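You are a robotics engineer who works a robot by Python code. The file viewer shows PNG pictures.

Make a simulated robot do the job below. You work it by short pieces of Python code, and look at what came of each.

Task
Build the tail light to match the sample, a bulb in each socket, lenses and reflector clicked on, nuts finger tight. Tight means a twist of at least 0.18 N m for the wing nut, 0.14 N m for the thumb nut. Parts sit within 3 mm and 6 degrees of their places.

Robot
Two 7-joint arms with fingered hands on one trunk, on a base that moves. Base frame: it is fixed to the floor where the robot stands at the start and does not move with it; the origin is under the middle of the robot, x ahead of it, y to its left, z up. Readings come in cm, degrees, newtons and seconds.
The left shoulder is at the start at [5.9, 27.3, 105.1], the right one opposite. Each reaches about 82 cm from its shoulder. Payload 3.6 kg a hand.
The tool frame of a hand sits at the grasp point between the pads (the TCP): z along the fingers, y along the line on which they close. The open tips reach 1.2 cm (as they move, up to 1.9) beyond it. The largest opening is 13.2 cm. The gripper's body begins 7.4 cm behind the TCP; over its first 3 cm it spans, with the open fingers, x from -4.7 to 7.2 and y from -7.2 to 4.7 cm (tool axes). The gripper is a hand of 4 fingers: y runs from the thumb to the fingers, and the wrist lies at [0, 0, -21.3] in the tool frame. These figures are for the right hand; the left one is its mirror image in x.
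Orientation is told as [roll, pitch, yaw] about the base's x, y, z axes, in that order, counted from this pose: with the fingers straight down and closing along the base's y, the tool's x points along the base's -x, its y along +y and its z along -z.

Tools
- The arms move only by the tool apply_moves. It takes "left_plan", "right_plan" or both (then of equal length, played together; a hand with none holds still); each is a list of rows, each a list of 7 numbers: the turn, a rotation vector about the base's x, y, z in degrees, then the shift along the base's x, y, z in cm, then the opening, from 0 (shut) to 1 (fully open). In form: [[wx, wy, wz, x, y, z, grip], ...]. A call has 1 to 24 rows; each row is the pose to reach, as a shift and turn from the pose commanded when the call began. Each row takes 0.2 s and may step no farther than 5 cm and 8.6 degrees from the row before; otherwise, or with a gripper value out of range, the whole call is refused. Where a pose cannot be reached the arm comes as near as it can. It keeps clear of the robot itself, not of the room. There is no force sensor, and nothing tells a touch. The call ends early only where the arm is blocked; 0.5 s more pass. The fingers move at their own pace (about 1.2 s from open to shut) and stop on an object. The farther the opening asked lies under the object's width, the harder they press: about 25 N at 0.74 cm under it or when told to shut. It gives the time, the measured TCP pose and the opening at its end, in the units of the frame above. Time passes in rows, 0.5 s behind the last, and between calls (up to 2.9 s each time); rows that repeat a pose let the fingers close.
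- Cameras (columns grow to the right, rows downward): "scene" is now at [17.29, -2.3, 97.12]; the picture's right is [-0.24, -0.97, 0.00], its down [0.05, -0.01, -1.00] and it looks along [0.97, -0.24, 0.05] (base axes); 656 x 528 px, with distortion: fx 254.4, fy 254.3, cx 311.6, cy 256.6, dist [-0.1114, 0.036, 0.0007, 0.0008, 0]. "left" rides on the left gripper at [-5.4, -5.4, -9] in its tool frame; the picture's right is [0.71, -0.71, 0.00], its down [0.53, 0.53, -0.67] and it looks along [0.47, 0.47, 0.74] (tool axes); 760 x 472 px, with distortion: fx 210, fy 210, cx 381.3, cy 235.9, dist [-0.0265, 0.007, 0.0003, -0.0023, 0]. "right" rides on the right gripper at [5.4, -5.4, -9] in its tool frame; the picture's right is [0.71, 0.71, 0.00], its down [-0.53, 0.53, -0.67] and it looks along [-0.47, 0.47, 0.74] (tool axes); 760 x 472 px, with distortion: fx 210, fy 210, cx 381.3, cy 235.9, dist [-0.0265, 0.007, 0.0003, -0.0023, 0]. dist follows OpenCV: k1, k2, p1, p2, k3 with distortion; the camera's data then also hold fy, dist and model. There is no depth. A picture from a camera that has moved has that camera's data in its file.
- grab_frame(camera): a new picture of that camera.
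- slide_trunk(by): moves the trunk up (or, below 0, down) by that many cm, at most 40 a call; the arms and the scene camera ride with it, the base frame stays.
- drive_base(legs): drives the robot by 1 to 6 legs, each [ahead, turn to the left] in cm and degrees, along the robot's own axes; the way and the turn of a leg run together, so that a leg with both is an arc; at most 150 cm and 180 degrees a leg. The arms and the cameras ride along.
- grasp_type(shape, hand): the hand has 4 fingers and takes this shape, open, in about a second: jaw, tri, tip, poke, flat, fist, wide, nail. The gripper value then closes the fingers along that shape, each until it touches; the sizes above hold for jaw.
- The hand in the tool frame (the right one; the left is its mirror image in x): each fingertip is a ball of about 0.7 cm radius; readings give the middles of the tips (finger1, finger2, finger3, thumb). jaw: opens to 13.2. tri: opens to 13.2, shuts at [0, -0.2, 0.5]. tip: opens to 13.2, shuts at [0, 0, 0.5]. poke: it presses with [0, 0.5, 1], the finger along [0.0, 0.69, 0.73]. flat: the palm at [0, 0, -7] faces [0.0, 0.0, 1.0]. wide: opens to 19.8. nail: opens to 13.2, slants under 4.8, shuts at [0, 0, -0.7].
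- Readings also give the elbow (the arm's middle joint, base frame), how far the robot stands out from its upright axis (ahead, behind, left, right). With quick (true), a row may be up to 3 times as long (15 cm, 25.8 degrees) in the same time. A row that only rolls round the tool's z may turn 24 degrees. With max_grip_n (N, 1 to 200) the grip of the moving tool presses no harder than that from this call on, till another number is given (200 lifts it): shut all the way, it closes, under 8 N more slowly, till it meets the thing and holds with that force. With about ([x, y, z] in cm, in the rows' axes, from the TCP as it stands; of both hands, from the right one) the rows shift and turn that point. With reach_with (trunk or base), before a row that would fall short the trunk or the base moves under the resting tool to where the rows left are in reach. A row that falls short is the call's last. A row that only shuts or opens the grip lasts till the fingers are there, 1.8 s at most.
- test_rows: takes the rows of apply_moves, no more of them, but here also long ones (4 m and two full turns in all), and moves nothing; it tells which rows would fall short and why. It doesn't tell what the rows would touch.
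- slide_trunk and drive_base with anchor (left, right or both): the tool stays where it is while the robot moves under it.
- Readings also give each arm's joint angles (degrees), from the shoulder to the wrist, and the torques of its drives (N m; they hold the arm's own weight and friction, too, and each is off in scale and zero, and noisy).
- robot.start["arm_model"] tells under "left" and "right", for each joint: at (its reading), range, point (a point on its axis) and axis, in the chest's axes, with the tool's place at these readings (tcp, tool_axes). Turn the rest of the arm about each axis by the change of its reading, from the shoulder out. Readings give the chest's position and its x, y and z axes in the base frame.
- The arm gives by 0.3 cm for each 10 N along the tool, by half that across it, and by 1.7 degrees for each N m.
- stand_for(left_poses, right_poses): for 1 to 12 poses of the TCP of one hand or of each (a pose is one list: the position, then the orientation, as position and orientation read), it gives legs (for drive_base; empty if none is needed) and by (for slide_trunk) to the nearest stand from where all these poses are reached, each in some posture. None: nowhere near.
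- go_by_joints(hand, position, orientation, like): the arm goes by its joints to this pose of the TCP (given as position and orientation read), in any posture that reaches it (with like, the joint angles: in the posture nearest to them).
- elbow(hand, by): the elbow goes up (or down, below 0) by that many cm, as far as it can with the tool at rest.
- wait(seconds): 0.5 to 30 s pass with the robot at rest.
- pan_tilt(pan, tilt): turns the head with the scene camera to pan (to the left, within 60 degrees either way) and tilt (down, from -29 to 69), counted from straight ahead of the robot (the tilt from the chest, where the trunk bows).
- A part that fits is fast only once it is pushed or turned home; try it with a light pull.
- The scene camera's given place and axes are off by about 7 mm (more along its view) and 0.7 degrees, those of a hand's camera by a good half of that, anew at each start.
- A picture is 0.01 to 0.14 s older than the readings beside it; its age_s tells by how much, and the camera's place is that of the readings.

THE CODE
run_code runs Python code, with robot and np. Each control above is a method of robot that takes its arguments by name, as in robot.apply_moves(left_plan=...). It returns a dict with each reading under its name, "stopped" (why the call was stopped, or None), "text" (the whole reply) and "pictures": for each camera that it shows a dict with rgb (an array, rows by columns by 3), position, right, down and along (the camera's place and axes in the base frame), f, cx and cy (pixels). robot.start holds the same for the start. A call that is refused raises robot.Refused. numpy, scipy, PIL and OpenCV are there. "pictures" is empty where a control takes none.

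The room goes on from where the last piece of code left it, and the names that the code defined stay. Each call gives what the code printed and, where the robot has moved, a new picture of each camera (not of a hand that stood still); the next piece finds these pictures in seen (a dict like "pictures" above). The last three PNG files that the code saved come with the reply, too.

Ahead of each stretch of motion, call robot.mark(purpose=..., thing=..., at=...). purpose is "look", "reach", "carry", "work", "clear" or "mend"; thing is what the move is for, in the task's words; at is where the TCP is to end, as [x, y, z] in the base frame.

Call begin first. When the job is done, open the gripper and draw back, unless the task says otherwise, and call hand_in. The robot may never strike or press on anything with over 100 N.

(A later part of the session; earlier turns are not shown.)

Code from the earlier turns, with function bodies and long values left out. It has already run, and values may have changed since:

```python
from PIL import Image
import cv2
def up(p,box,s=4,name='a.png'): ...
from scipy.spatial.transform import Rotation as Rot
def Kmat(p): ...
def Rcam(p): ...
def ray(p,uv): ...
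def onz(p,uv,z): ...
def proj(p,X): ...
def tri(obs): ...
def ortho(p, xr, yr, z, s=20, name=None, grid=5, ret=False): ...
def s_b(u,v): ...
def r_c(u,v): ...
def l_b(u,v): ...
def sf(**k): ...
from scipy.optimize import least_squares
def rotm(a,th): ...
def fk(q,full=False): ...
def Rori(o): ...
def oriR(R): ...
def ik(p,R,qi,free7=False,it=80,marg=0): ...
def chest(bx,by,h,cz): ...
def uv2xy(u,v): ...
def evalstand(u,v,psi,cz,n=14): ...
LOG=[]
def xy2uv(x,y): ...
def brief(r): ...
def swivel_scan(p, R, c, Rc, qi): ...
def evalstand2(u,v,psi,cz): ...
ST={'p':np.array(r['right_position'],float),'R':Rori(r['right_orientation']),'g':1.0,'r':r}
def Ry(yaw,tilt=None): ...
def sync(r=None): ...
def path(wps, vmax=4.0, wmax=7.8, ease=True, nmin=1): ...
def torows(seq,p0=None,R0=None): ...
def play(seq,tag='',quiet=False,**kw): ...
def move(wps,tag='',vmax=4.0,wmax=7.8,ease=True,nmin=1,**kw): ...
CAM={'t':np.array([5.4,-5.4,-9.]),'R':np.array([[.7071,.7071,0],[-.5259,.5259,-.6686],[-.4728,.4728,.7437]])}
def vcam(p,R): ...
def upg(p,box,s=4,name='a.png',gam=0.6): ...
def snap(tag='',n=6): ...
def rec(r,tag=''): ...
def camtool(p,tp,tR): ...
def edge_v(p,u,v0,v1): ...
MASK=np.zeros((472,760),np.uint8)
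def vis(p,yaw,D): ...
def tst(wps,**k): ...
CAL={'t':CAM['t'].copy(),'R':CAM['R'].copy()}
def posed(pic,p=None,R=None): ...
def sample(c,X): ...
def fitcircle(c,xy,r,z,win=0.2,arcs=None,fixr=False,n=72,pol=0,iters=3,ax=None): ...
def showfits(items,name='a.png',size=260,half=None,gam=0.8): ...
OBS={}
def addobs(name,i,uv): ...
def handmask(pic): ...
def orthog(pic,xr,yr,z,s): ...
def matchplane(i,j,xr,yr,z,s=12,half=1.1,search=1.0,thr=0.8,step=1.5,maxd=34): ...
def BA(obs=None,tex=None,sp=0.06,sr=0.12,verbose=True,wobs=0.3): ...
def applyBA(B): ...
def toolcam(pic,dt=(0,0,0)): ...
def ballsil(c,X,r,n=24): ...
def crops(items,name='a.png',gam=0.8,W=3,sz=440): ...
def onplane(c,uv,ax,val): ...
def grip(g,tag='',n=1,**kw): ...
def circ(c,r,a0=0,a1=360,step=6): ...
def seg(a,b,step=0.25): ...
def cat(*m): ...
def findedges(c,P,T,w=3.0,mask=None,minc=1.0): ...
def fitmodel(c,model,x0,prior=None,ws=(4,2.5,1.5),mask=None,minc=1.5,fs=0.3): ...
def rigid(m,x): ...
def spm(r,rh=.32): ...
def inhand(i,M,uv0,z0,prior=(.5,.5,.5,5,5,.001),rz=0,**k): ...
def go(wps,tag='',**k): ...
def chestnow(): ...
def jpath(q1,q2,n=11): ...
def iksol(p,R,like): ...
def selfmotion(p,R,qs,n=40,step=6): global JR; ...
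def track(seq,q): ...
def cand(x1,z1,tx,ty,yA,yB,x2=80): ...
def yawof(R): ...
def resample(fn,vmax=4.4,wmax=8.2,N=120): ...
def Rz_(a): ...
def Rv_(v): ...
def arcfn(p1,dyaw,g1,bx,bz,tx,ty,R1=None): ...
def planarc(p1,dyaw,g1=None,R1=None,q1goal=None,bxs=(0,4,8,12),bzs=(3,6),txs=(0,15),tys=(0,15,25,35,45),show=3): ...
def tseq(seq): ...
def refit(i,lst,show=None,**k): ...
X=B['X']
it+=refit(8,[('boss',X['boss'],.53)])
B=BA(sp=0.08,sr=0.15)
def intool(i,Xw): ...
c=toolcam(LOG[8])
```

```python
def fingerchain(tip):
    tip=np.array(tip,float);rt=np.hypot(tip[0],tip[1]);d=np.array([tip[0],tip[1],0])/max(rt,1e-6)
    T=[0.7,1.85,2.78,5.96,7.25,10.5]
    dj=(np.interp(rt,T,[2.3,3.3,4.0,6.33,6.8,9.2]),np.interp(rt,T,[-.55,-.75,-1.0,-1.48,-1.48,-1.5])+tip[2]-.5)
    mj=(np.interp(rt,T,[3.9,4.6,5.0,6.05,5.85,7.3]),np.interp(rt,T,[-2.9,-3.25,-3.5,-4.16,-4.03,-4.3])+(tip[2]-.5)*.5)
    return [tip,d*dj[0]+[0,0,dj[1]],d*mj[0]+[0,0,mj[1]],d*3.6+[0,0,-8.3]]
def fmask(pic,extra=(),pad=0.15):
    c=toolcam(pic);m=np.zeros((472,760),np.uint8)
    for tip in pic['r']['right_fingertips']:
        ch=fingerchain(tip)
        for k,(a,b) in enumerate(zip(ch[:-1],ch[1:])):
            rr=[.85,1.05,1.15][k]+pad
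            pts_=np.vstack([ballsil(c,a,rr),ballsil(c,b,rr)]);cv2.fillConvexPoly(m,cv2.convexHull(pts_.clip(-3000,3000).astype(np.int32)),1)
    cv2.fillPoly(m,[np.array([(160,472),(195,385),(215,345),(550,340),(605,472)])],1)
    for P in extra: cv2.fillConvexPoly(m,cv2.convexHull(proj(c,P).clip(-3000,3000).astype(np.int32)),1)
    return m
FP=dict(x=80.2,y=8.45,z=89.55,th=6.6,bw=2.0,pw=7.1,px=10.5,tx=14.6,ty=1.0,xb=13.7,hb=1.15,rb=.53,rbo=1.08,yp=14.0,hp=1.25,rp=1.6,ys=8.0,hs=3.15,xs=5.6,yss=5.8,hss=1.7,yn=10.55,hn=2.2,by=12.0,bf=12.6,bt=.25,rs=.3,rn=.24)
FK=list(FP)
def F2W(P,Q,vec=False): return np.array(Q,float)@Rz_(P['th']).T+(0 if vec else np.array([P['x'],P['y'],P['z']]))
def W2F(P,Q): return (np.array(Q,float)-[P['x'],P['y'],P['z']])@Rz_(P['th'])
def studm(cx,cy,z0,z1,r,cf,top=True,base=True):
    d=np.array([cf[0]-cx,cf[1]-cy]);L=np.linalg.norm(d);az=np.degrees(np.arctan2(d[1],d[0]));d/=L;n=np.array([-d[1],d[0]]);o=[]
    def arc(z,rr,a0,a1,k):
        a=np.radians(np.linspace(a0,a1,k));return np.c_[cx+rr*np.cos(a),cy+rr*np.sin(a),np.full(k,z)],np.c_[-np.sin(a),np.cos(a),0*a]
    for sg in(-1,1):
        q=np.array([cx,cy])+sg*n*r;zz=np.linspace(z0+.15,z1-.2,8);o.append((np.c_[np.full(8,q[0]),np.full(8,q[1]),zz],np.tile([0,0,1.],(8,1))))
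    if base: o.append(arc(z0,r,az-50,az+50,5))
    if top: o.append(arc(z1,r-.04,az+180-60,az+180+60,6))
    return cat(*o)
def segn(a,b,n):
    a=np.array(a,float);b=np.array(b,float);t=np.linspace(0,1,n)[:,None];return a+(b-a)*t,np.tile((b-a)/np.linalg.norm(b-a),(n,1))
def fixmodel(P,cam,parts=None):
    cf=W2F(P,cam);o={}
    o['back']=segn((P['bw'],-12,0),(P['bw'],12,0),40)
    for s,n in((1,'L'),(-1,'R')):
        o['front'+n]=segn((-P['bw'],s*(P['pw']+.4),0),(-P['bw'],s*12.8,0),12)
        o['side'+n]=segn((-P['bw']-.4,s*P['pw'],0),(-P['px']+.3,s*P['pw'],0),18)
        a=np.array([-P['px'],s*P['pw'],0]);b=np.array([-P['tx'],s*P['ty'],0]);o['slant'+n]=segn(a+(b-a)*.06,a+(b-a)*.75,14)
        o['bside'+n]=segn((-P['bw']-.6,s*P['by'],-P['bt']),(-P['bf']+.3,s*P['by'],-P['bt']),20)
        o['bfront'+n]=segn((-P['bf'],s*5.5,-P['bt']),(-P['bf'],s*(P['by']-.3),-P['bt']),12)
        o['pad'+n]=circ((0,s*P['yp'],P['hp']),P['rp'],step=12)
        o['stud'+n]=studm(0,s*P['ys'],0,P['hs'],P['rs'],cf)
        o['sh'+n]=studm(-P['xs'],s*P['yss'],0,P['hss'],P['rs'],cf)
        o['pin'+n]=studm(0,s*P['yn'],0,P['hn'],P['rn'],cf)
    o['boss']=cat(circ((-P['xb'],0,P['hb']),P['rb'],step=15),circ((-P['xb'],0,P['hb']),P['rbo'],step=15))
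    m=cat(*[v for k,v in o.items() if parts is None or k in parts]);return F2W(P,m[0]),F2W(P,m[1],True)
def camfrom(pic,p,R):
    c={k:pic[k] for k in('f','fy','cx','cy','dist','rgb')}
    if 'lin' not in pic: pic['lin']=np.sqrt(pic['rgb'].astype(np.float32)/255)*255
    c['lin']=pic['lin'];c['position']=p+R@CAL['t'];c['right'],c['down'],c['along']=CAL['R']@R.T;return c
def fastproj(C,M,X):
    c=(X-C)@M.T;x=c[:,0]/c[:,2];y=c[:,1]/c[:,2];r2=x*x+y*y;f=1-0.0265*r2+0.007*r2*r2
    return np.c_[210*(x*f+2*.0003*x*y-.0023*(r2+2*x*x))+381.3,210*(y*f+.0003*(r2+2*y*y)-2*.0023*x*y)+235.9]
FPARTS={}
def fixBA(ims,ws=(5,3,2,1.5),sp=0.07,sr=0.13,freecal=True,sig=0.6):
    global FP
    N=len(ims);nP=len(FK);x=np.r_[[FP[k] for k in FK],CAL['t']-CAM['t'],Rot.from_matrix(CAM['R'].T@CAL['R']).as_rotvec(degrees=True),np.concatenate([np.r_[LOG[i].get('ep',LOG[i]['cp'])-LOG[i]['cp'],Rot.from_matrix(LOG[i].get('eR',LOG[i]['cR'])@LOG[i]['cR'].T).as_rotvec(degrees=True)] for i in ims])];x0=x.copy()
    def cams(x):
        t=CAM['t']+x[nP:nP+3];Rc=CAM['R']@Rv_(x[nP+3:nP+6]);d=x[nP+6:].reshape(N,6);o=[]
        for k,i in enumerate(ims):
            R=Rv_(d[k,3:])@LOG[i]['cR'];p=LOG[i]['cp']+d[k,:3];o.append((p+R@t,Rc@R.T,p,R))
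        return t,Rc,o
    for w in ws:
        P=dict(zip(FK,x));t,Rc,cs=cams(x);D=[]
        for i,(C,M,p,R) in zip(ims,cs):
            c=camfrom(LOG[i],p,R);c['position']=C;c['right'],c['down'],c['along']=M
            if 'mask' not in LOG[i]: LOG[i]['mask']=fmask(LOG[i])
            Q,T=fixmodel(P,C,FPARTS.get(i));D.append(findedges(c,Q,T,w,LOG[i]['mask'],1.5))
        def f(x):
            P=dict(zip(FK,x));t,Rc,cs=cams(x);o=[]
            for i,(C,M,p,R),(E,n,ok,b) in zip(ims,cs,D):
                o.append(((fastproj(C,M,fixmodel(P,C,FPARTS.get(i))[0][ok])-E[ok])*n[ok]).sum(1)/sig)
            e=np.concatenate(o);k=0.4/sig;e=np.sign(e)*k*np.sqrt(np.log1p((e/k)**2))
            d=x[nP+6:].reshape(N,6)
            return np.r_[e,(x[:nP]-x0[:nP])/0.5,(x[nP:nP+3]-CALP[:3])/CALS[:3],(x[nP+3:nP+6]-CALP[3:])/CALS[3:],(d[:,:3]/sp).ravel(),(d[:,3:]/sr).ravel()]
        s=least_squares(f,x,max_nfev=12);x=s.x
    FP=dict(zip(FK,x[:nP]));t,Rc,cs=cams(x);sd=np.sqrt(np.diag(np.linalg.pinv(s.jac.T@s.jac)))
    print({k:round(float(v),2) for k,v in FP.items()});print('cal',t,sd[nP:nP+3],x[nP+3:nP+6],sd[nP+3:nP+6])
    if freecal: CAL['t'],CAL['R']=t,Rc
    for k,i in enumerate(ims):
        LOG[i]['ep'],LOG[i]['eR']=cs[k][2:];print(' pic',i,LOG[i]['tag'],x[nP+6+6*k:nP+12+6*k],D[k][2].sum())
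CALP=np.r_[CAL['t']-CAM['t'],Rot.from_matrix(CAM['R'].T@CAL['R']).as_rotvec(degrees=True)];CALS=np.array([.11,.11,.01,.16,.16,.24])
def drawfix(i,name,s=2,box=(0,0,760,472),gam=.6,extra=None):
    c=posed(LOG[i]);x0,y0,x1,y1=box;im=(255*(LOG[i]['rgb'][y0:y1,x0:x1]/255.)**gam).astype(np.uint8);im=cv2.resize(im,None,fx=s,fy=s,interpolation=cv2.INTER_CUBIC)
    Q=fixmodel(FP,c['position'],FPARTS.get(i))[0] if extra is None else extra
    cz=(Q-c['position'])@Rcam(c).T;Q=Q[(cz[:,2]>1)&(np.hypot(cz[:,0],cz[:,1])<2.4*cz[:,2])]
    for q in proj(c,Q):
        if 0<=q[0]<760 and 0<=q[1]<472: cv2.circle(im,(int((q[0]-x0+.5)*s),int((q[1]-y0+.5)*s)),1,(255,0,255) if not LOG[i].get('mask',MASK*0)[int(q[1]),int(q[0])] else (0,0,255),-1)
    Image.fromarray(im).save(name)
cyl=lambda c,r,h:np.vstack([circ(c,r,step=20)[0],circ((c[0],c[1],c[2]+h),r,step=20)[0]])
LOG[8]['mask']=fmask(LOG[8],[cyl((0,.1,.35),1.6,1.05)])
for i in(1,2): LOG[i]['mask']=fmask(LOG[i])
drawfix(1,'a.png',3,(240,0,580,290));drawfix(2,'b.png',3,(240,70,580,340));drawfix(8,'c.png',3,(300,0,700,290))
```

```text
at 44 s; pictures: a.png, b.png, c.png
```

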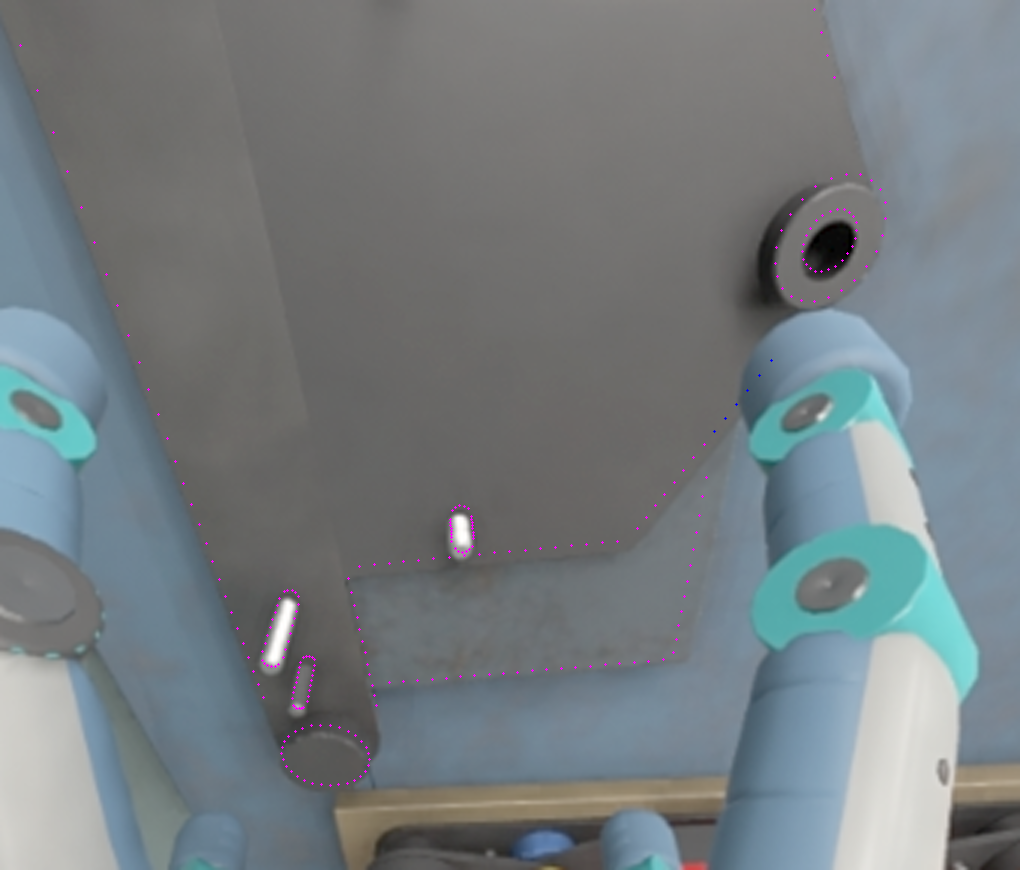

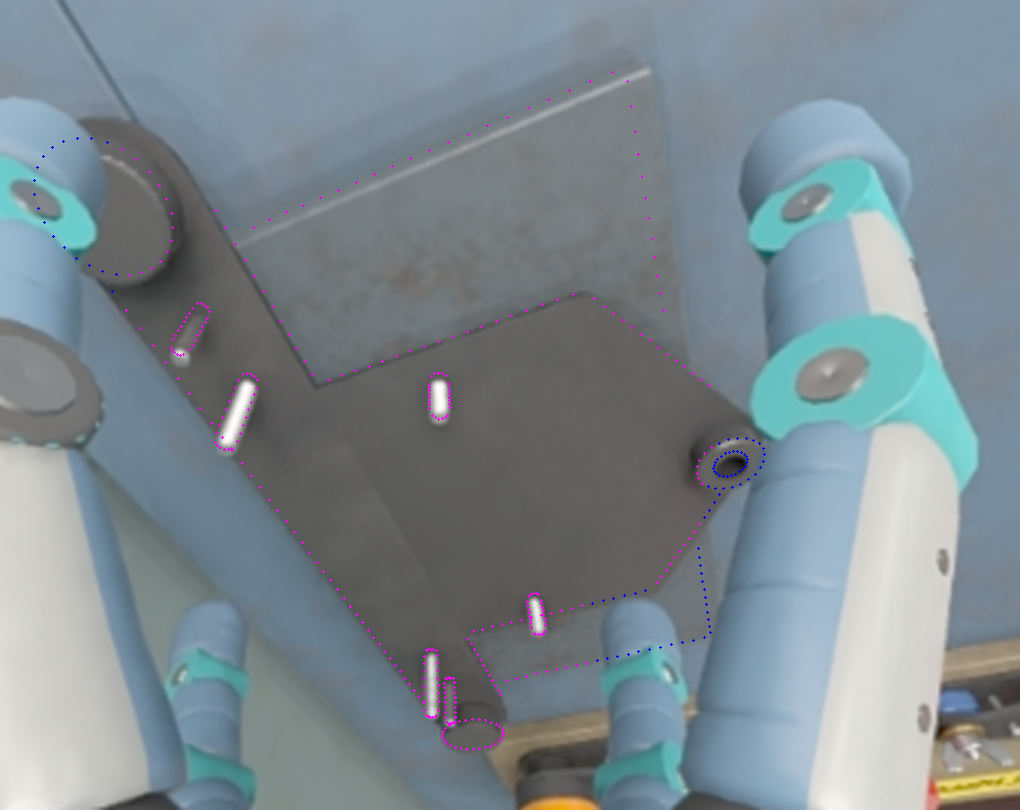

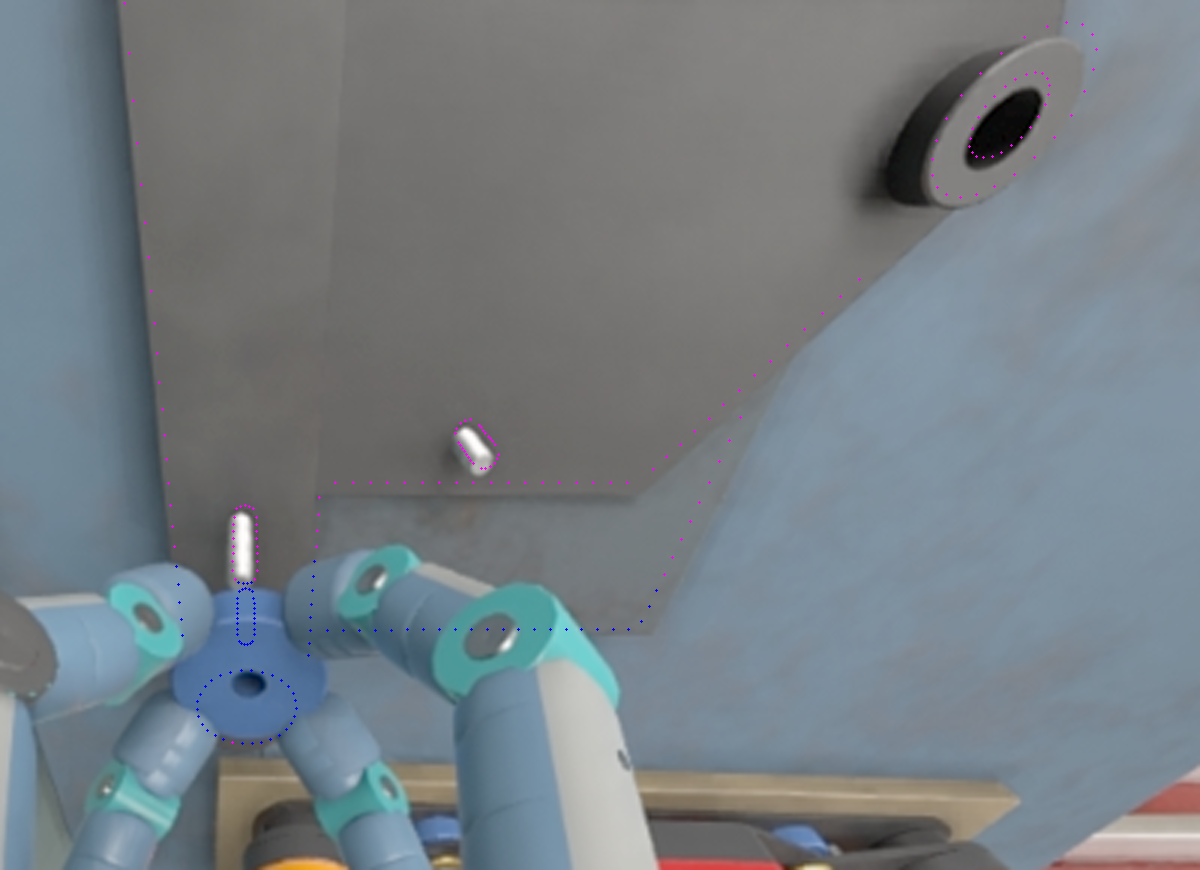

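```python
FP.update(y=8.62,x=80.23,bf=13.0,pw=7.15,ty=1.25,by=11.95,hn=2.25)
fixBA([1,2,8],ws=(4,3,2,1.5))
drawfix(1,'a.png',3,(240,0,580,290));drawfix(2,'b.png',3,(240,70,580,340));drawfix(8,'c.png',3,(300,0,700,290))
sL=F2W(FP,(0,FP['ys'],FP['hs']));print(sL,intool(8,sL),proj(posed(LOG[8]),sL))
```

```text
{'x': 80.22, 'y': 8.64, 'z': 89.69, 'th': 6.74, 'bw': 2.09, 'pw': 7.27, 'px': 10.73, 'tx': 14.66, 'ty': 1.29, 'xb': 13.8, 'hb': 1.02, 'rb': 0.51, 'rbo': 1.1, 'yp': 13.97, 'hp': 1.34, 'rp': 1.61, 'ys': 8.0, 'hs': 2.77, 'xs': 5.64, 'yss': 5.78, 'hss': 1.74, 'yn': 10.48, 'hn': 2.31, 'by': 11.93, 'bf': 13.19, 'bt': 0.29, 'rs': 0.22, 'rn': 0.21}
cal [ 5.34 -5.34 -8.74] [0.1  0.1  0.01] [0.28 0.22 0.32] [0.11 0.11 0.18]
 pic 1 fixA [ 0.03  0.03 -0.01  0.02  0.06  0.09] 256
 pic 2 fixB [-0.03  0.    0.04  0.06 -0.02 -0.17] 364
 pic 8 sp1_over [ 0.01 -0.04 -0.04  0.02 -0.06  0.11] 158
[79.28 16.58 92.46] [-0.15  0.16  4.7 ] [380.56 190.25]
at 44 s; pictures: a.png, b.png, c.png
```

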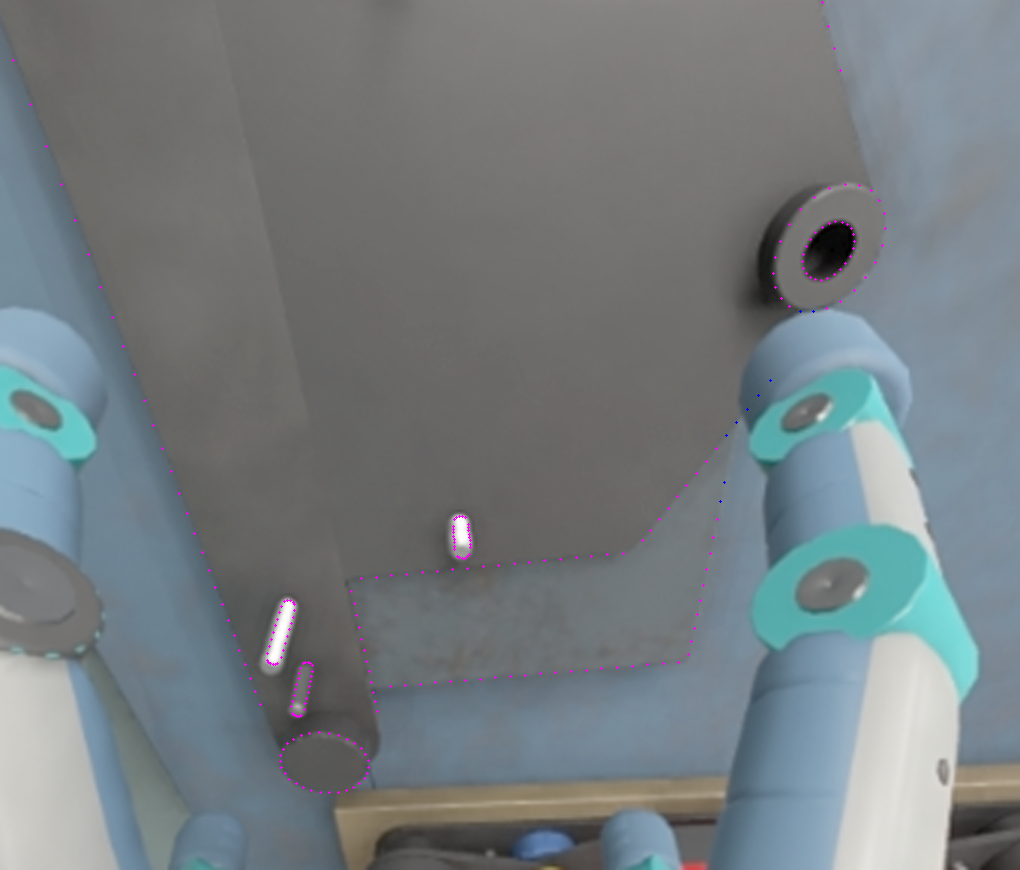

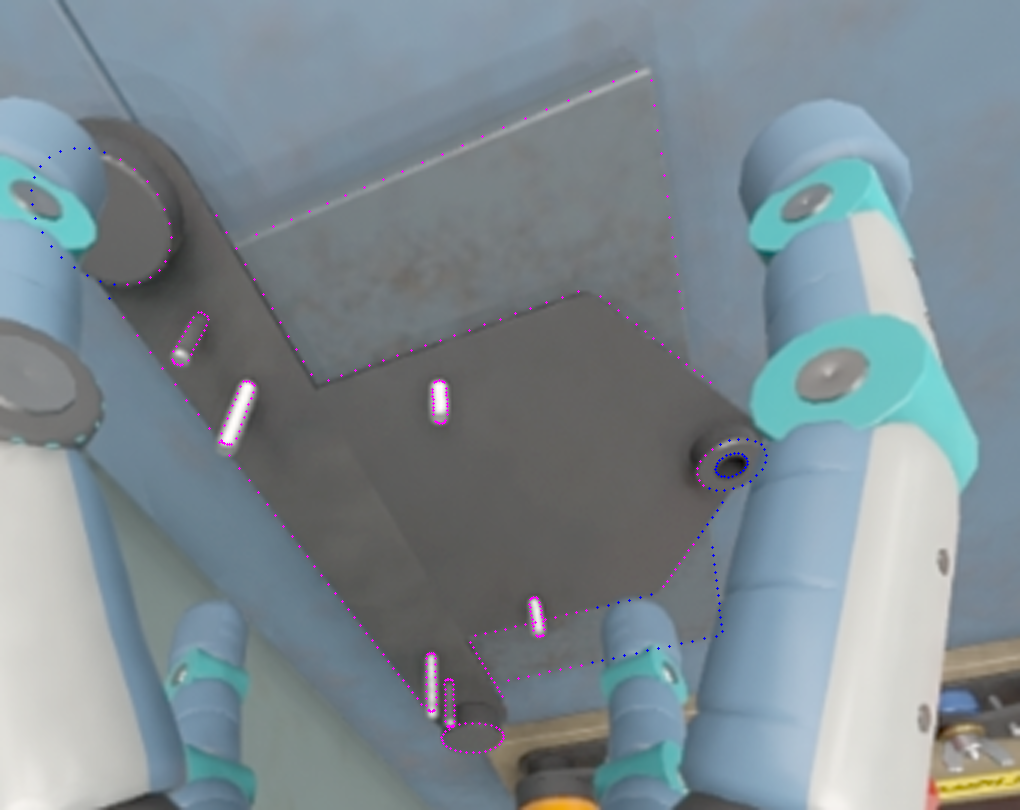

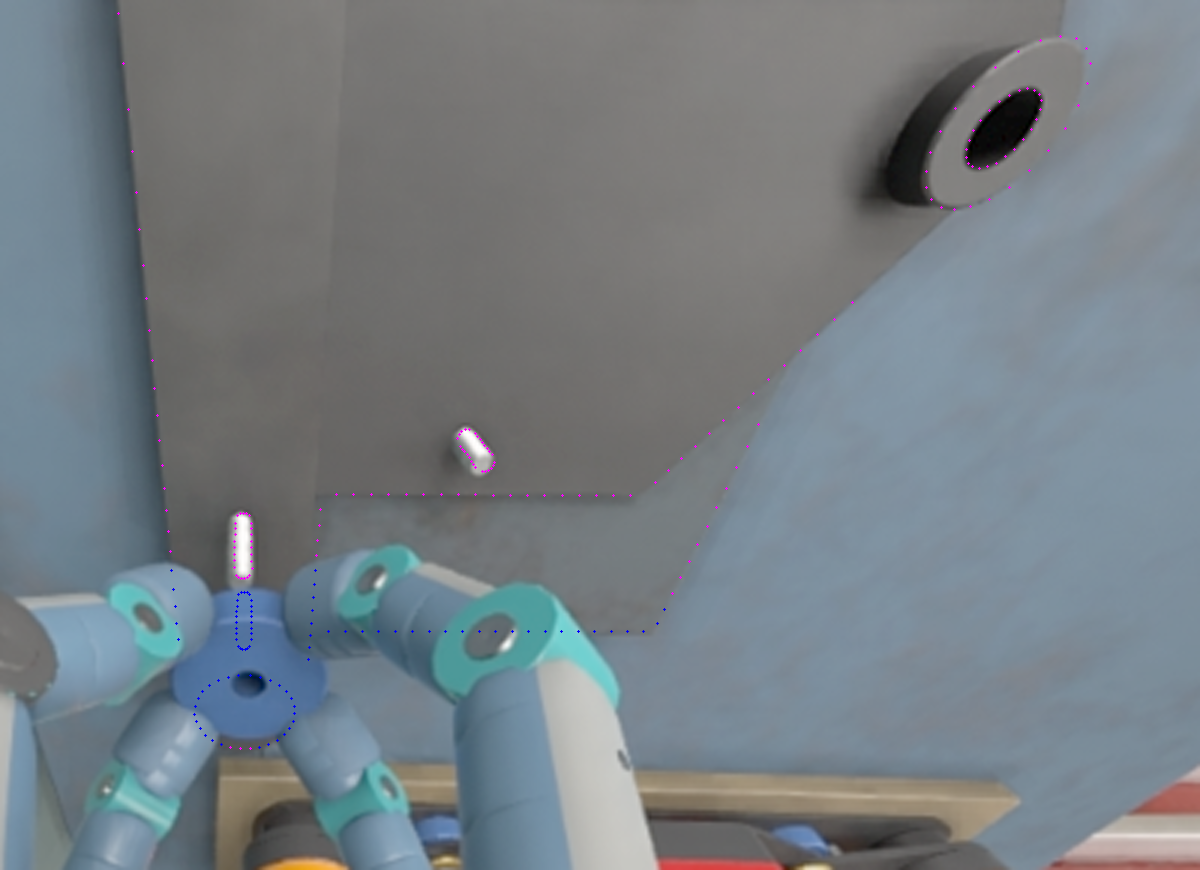

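```python
NOSTUD=['back','frontL','frontR','sideL','sideR','slantL','slantR','bsideL','bsideR','bfrontL','bfrontR','padL','padR','boss']
def fixpts(P): return {'studL':(0,P['ys'],P['hs']),'studR':(0,-P['ys'],P['hs']),'shL':(-P['xs'],P['yss'],P['hss']),'shR':(-P['xs'],-P['yss'],P['hss']),'pinL':(0,P['yn'],P['hn']),'pinR':(0,-P['yn'],P['hn']),'boss':(-P['xb'],0,P['hb'])}
def fixBA(ims,ws=(3,2,1.5),sp=0.07,sr=0.13,freecal=True,sig=0.6,fixgeom=False,quiet=False):
    global FP
    N=len(ims);nP=len(FK);x=np.r_[[FP[k] for k in FK],CAL['t']-CAM['t'],Rot.from_matrix(CAM['R'].T@CAL['R']).as_rotvec(degrees=True),np.concatenate([np.r_[LOG[i].get('ep',LOG[i]['cp'])-LOG[i]['cp'],Rot.from_matrix(LOG[i].get('eR',LOG[i]['cR'])@LOG[i]['cR'].T).as_rotvec(degrees=True)] for i in ims])];x0=x.copy()
    free=np.ones(len(x),bool)
    if fixgeom: free[:nP+6]=False
    def cams(x):
        t=CAM['t']+x[nP:nP+3];Rc=CAM['R']@Rv_(x[nP+3:nP+6]);d=x[nP+6:].reshape(N,6);o=[]
        for k,i in enumerate(ims):
            R=Rv_(d[k,3:])@LOG[i]['cR'];p=LOG[i]['cp']+d[k,:3];o.append((p+R@t,Rc@R.T,p,R))
        return t,Rc,o
    for w in ws:
        P=dict(zip(FK,x));t,Rc,cs=cams(x);D=[]
        for i,(C,M,p,R) in zip(ims,cs):
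            c=camfrom(LOG[i],p,R);c['position']=C;c['right'],c['down'],c['along']=M
            if 'mask' not in LOG[i]: LOG[i]['mask']=fmask(LOG[i])
            Q,T=fixmodel(P,C,FPARTS.get(i,NOSTUD));D.append(findedges(c,Q,T,w,LOG[i]['mask'],1.5))
        def f(y):
            xx=x.copy();xx[free]=y;P=dict(zip(FK,xx));t,Rc,cs=cams(xx);o=[];o2=[np.zeros(0)];fp=fixpts(P)
            for i,(C,M,p,R),(E,n,ok,b) in zip(ims,cs,D):
                o.append(((fastproj(C,M,fixmodel(P,C,FPARTS.get(i,NOSTUD))[0][ok])-E[ok])*n[ok]).sum(1)/sig)
                for nm,Q in fp.items():
                    if i in OBS.get(nm,{}): o2.append((fastproj(C,M,F2W(P,[Q]))[0]-OBS[nm][i])/0.25)
            e=np.concatenate(o);k=0.4/sig;e=np.sign(e)*k*np.sqrt(np.log1p((e/k)**2))
            d=xx[nP+6:].reshape(N,6);f.pt=np.concatenate(o2)*0.25;f.e=np.concatenate(o)*sig
            return np.r_[e,np.concatenate(o2),(xx[:nP]-x0[:nP])/0.5,(xx[nP:nP+3]-CALP[:3])/CALS[:3],(xx[nP+3:nP+6]-CALP[3:])/CALS[3:],(d[:,:3]/sp).ravel(),(d[:,3:]/sr).ravel()]
        s=least_squares(f,x[free],max_nfev=12);x[free]=s.x;f(s.x)
    t,Rc,cs=cams(x);sd=np.zeros(len(x));sd[free]=np.sqrt(np.diag(np.linalg.pinv(s.jac.T@s.jac)))
    if not fixgeom:
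        FP=dict(zip(FK,x[:nP]));print({k:round(float(v),2) for k,v in FP.items()});print('cal',t,sd[nP:nP+3],x[nP+3:nP+6],sd[nP+3:nP+6]);print('pt res',f.pt)
        if freecal: CAL['t'],CAL['R']=t,Rc
    for k,i in enumerate(ims):
        LOG[i]['ep'],LOG[i]['eR']=cs[k][2:];print(' pic',i,LOG[i]['tag'],x[nP+6+6*k:nP+12+6*k],'sd',sd[nP+6+6*k:nP+9+6*k],D[k][2].sum(),'mad %.2f'%np.median(np.abs(f.e)))
FP['hs']=3.1;FP['rs']=.3;FP['rn']=.25
fixBA([1,2,8])
def FW(nm): return F2W(FP,fixpts(FP)[nm])
print(FW('studL'),intool(8,FW('studL')))
hold=onplane(toolcam(LOG[8]),(382.6,227.5),2,.36);print(hold)
def aim(i,Xw,hold):
    # world shift that brings the held point over Xw
    d=np.array(Xw)-(LOG[i]['ep']+LOG[i]['eR']@np.array(hold));print('aim',d);return d
d=aim(8,FW('studL'),hold+[0,0,1.0])
```

```text
{'x': 80.24, 'y': 8.7, 'z': 89.71, 'th': 6.73, 'bw': 2.07, 'pw': 7.33, 'px': 10.71, 'tx': 14.65, 'ty': 1.28, 'xb': 13.79, 'hb': 1.06, 'rb': 0.5, 'rbo': 1.09, 'yp': 14.01, 'hp': 1.34, 'rp': 1.59, 'ys': 8.0, 'hs': 3.09, 'xs': 5.6, 'yss': 5.82, 'hss': 1.6, 'yn': 10.5, 'hn': 2.2, 'by': 11.98, 'bf': 13.2, 'bt': 0.31, 'rs': 0.3, 'rn': 0.25}
cal [ 5.33 -5.32 -8.74] [0.1  0.11 0.01] [0.31 0.26 0.29] [0.11 0.11 0.18]
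pt res [-0.1   0.32 -0.01  0.23 -0.07  0.08 -0.18 -0.07 -0.18 -0.05 -0.3  -0.04 -0.08 -0.15  0.    0.01  0.05 -0.03  0.08 -0.02 -0.11 -0.14  0.5  -0.36  0.05 -0.1
  0.04  0.04]
 pic 1 fixA [ 0.01  0.08  0.    0.08 -0.    0.14] sd [0.05 0.05 0.04] 174 mad 0.21
 pic 2 fixB [-0.   -0.01  0.06  0.08  0.06 -0.04] sd [0.06 0.06 0.04] 203 mad 0.21
 pic 8 sp1_over [-0.01 -0.06 -0.06  0.   -0.08 -0.08] sd [0.05 0.05 0.05] 106 mad 0.21
[79.3  16.65 92.8 ] [-0.24  0.2   4.33]
[0.   0.17 0.36]
aim [ 0.14  0.21 -2.97]
at 44 s; pictures: none, as the robot has not moved
```

```python
r=move([(ST['p']+[d[0],d[1],-2.6],None,0)],'sp1_near',vmax=1.0)
i=len(LOG)-1;LOG[i]['mask']=fmask(LOG[i],[cyl((0,.1,.35),1.6,1.05)])
fixBA([i],fixgeom=True)
f=fitcircle(toolcam(LOG[i]),hold[:2],.31,.36,.12,pol=1);print(f['c'],f['uv'])
d=aim(i,FW('studL'),f['c']+[0,0,1.0])
drawfix(i,'a.png',3,(300,0,700,290))
```

```text
t 45.4 stop None pos [79.41, 16.45, 94.62] ori [-0.2, 0.0, 51.0] open 2.46 jaw
   q [10.5, 84.7, -24.5, 78.4, -92.2, 74.7, 120.8] tau [5.8, 13.77, 5.32, 0.43, 0.0, -0.1, 0.01] elb [72.47, -10.77, 123.68] chest [13.11, -16.14, 127.02]
   err [-0.03 -0.16  0.02] [-0.13 -0.16  0.  ] pic 9
 pic 9 sp1_near [-0.01  0.02 -0.13 -0.08 -0.04 -0.07] sd [0.02 0.02 0.02] 104 mad 0.23
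[-0.02  0.18  0.36] [382.46 227.73]
aim [-0.  -0.1 -0.3]
at 45 s; pictures: scene, right, a.png
```

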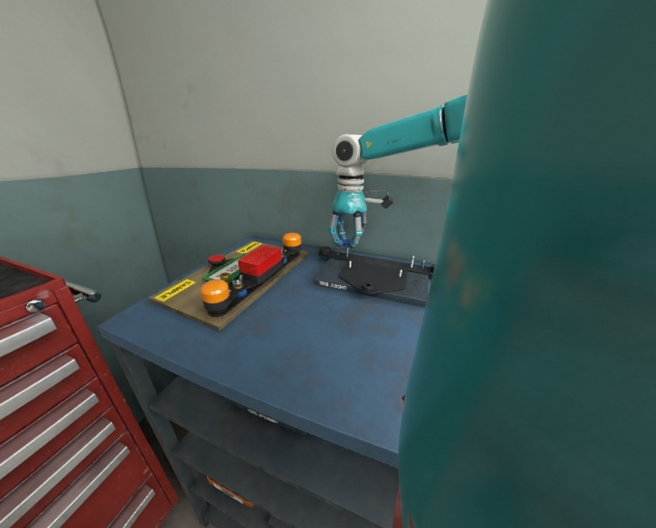

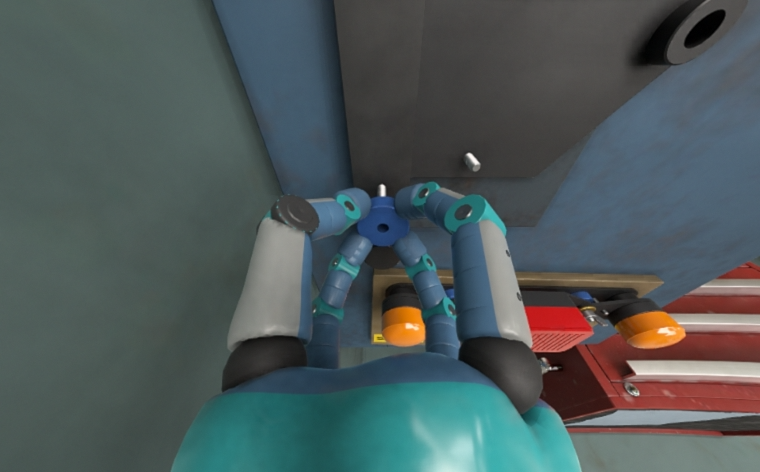

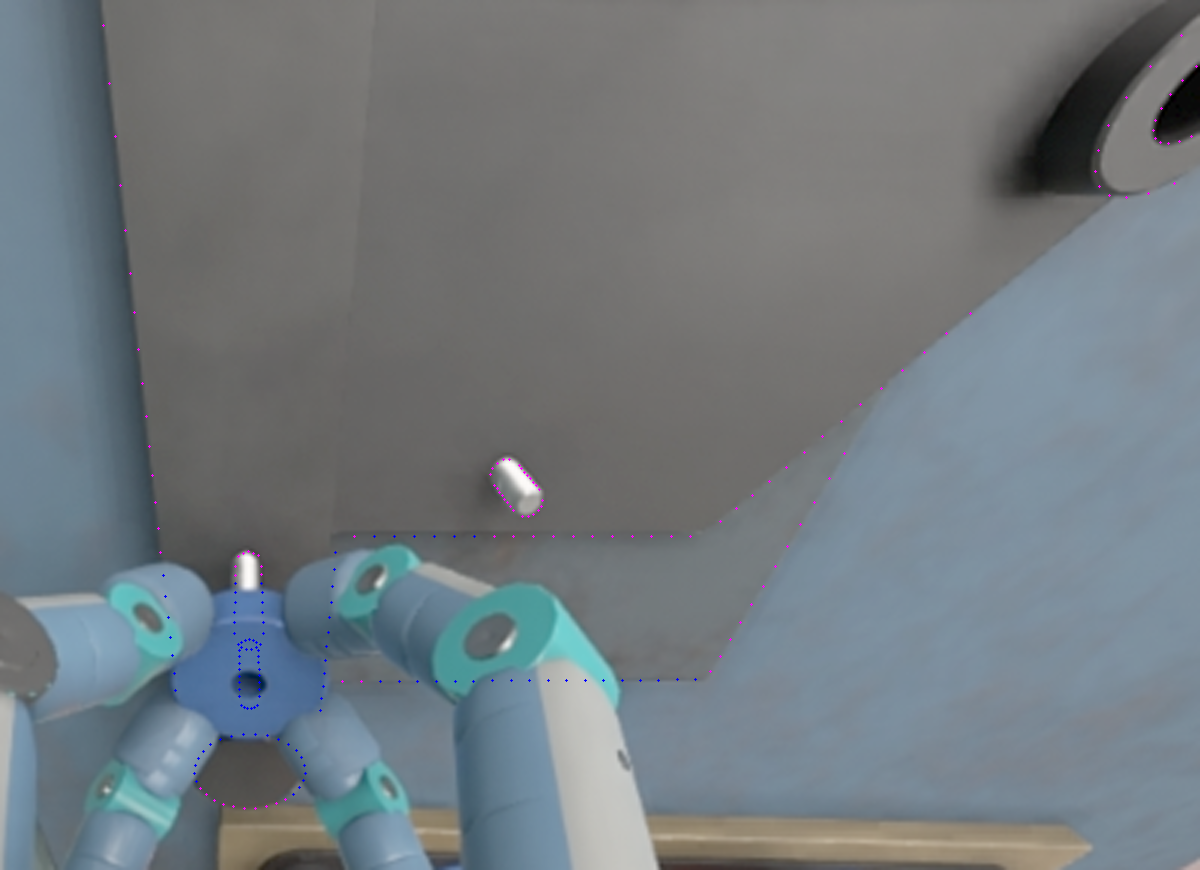

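```python
r=move([(ST['p']+[0,-.06,-0.15],None,0),(ST['p']+[0,-.06,-1.0],None,0)],'sp1_in',vmax=0.3,ease=False)
i=len(LOG)-1;LOG[i]['mask']=fmask(LOG[i],[cyl((0,.1,.35),1.6,1.05)])
fixBA([i],fixgeom=True)
f=fitcircle(toolcam(LOG[i]),hold[:2],.31,.36,.12,pol=1);print(f['c'],f['uv'])
d=aim(i,FW('studL'),f['c']+[0,0,1.0]);print(r['right_fingertips'])
crops([(LOG[i-1],(382,220),45),(LOG[i],(382,220),45)],'a.png',sz=600)
```

```text
t 46.7 stop None pos [79.33, 16.34, 93.75] ori [-0.2, -0.1, 51.0] open 2.47 jaw
   q [10.6, 83.7, -25.0, 77.7, -93.0, 74.0, 120.6] tau [6.23, 12.98, 5.24, 1.12, 0.35, -0.22, -0.02] elb [72.15, -10.35, 123.3] chest [13.11, -16.17, 127.02]
   err [-0.11 -0.21  0.15] [-0.05 -0.22 -0.  ] pic 10
 pic 10 sp1_in [ 0.01  0.04 -0.09 -0.08 -0.08 -0.02] sd [0.01 0.02 0.02] 99 mad 0.26
[-0.02  0.16  0.36] [382.19 227.55]
aim [-0.03 -0.05  0.65]
[[1.95, 0.0, 0.42], [-0.05, 1.84, 0.49], [-1.8, 0.0, 0.5], [-0.01, -1.84, 0.5]]
at 47 s; pictures: scene, right, a.png
```

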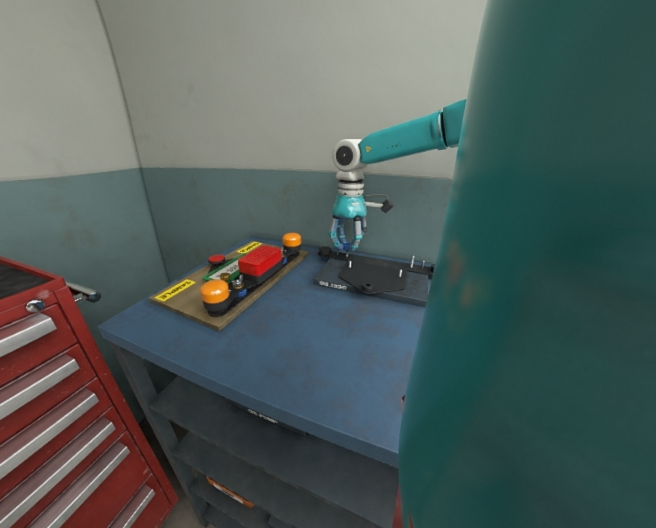

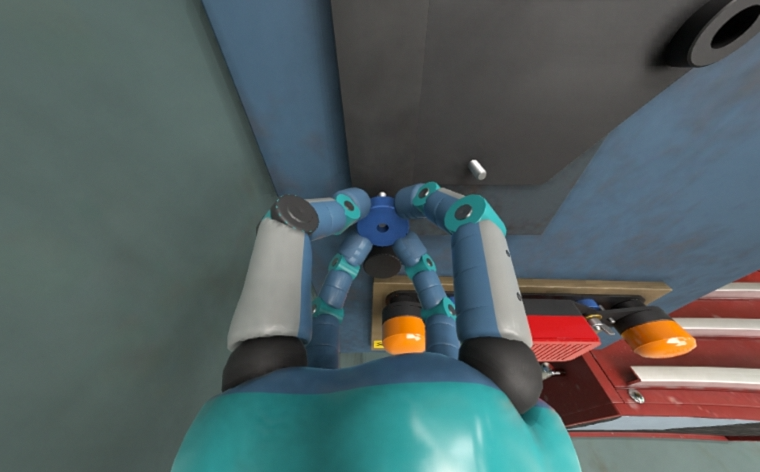

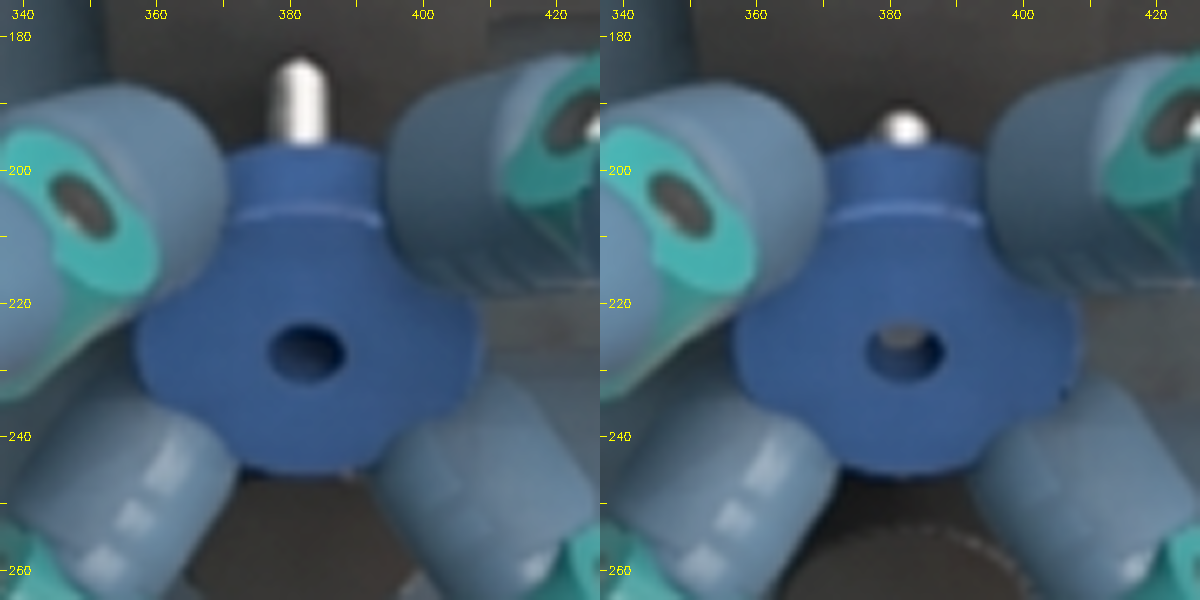

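```python
p=ST['p'].copy()
seq=path([(p+[0,0,-2.40],None,0)],vmax=0.8)
r=play(seq,'sp1_seat')
i=len(LOG)-1;LOG[i]['mask']=fmask(LOG[i],[cyl((0,.1,.35),1.6,1.05)])
robot.mark(purpose='clear',thing='first spacer',at=[79.4,16.5,97])
p=ST['p'].copy()
seq=[(p,ST['R'],0.31)]+[(p+[0,0,z],ST['R'],0.32) for z in(0.8,2.5,4.5,6)]
r=play(seq,'sp1_done')
crops([(LOG[i],(382,220),45),(LOG[-1],(382,180),45)],'a.png',sz=600)
```

```text
t 48.2 stop None pos [79.46, 16.44, 91.42] ori [-0.2, 0.0, 51.0] open 2.43 jaw
   q [10.8, 81.1, -26.4, 75.5, -94.6, 72.3, 119.7] tau [5.53, 14.15, 5.06, 0.66, -0.05, -0.05, 0.01] elb [71.98, -9.9, 121.71] chest [13.1, -16.15, 127.02]
   err [ 0.02 -0.11  0.22] [-0.13 -0.16  0.  ] pic 11
t 50.5 stop None pos [79.38, 16.47, 97.42] ori [-0.2, -0.1, 51.0] open 4.17 jaw
   q [10.3, 88.1, -23.2, 80.4, -89.5, 76.3, 121.4] tau [5.71, 13.36, 5.36, -0.11, 0.1, 0.05, -0.08] elb [72.53, -10.9, 125.25] chest [13.1, -16.15, 127.02]
   err [-0.06 -0.08  0.22] [-0.05 -0.22 -0.  ] pic 12
at 50 s; pictures: scene, right, a.png
```

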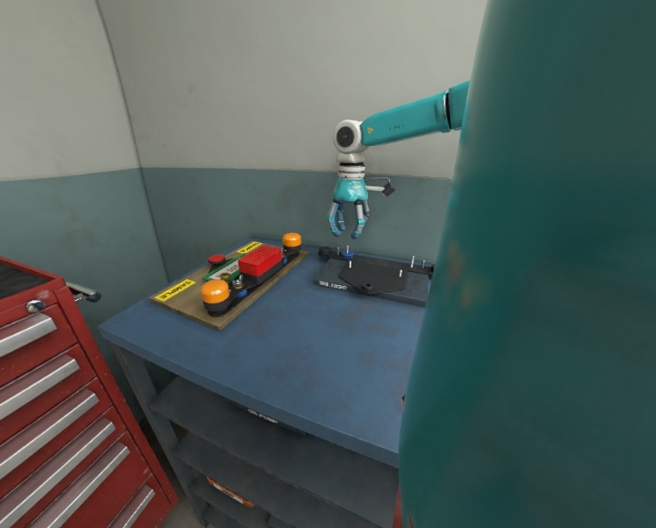

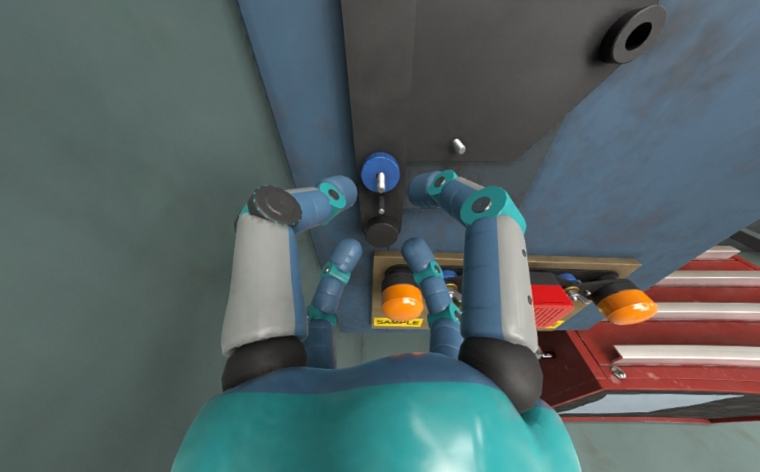

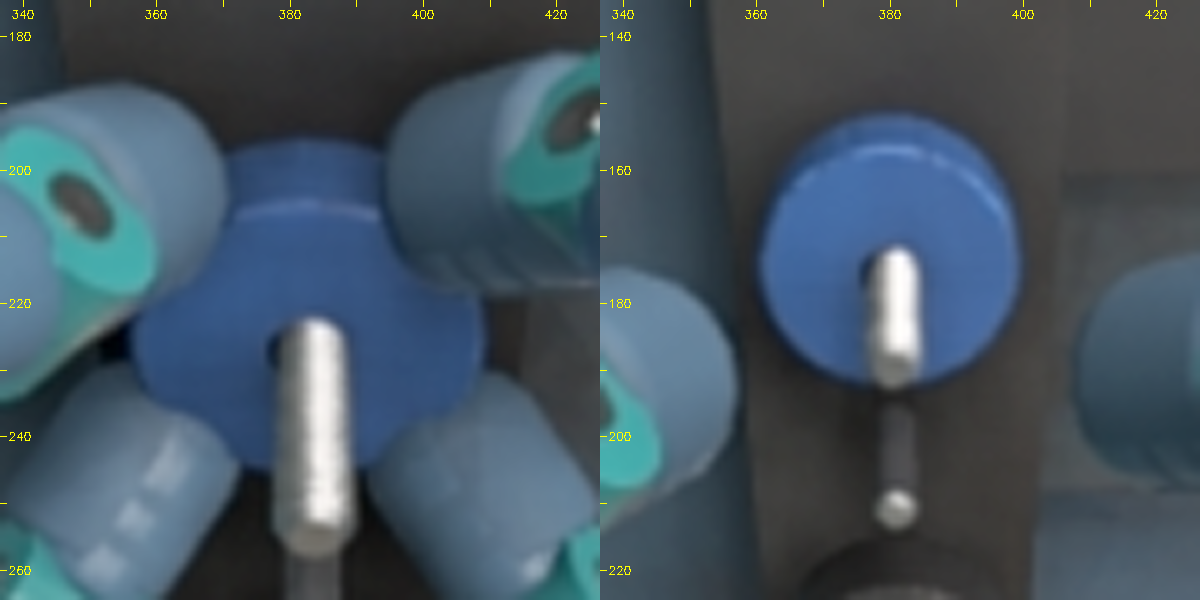

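```python
addobs('studL',11,(383.7,254.8));addobs('studL',12,(380.6,189.3));addobs('pinL',12,(380.6,210.9))
sp2=B['X']['sp2']
res=planarc((sp2[0],sp2[1],96),54,bxs=(0,4,8),bzs=(3,),txs=(-15,0,15),tys=(0,15,25,35),show=6)
print(tseq(res[0][2]))
res2=planarc((sp2[0],sp2[1],96),-36,bxs=(0,4,8),bzs=(3,),txs=(-15,0,15),tys=(0,15,25,35),show=6)
```

```text
26.1 (4, 3, 15, 15) 18 marg 0 sing 30 [ -28.   75. -141.  117.  106.   85. -150.] elbow zmin 121
26.1 (8, 3, 15, 15) 18 marg 0 sing 35 [ -28.   75. -141.  117.  105.   85. -150.] elbow zmin 121
26.4 (0, 3, 15, 25) 18 marg 0 sing 36 [ -29.   75. -140.  117.  105.   84. -150.] elbow zmin 121
26.6 (4, 3, 0, 25) 18 marg 0 sing 26 [ -28.   75. -141.  117.  105.   85. -150.] elbow zmin 121
27.9 (8, 3, 0, 15) 18 marg 0 sing 22 [ -28.   75. -141.  117.  106.   85. -150.] elbow zmin 120
28.7 (0, 3, 0, 25) 18 marg 0 sing 21 [ -28.   75. -141.  117.  105.   85. -150.] elbow zmin 121
True
22.8 (0, 3, 0, 35) 18 marg 6 sing 36 [ -31.   77. -136.  117.  104.   82.  -61.] elbow zmin 122
25.9 (4, 3, 0, 25) 18 marg 0 sing 30 [ -28.   75. -140.  117.  105.   85.  -60.] elbow zmin 121
26.1 (4, 3, 15, 15) 18 marg 0 sing 30 [ -28.   75. -141.  117.  105.   85.  -60.] elbow zmin 121
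26.1 (8, 3, 15, 15) 18 marg 0 sing 35 [ -28.   75. -141.  117.  105.   85.  -60.] elbow zmin 121
26.2 (4, 3, 15, 25) 18 marg 0 sing 40 [ -29.   76. -140.  117.  105.   84.  -60.] elbow zmin 121
26.4 (0, 3, 15, 25) 18 marg 0 sing 36 [ -29.   75. -140.  117.  105.   84.  -60.] elbow zmin 121
at 50 s; pictures: scene
```

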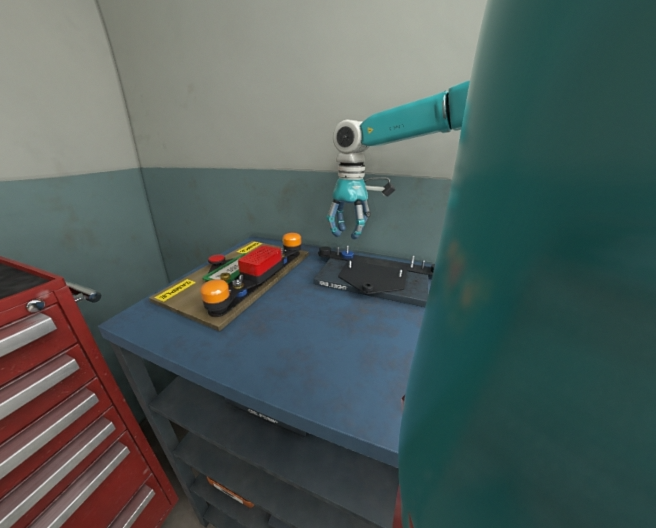

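```python
def ext(seq,wps,**k):
    sv=dict(ST);ST['p'],ST['R'],ST['g']=seq[-1];
    try: more=path(wps,**k)
    finally: ST.update(sv)
    return seq+more
seq=ext(res[1][2],[((sp2[0],sp2[1],93),None,0.32)],vmax=1.5,ease=False)
assert tseq(seq)
robot.mark(purpose='reach',thing='second spacer',at=[51.4,-49.5,89.8])
r=play(seq,'sp2_hover')
i=len(LOG)-1
it=refit(i,[('sp2',sp2,.32),('w1',B['X']['w1'],.33)])
showfits(it,'b.png')
```

```text
t 55.2 stop None pos [51.34, -49.87, 93.19] ori [0.2, 0.0, 104.9] open 4.17 jaw
   q [-39.5, 78.4, -120.7, 114.4, 104.0, 72.9, -152.0] tau [-7.89, 8.06, -5.01, 1.2, 0.12, -0.12, -0.06] elb [69.53, -29.04, 123.86] chest [13.25, -16.28, 127.21]
   err [-0.08 -0.37  0.19] [-0.05  0.19 -0.1 ] pic 13
13 sp2 [ 51.45 -49.41  89.33] 0.393 0.018
13 w1 [ 49.77 -40.92  88.38] 0.465 0.023
at 55 s; pictures: scene, right, b.png
```

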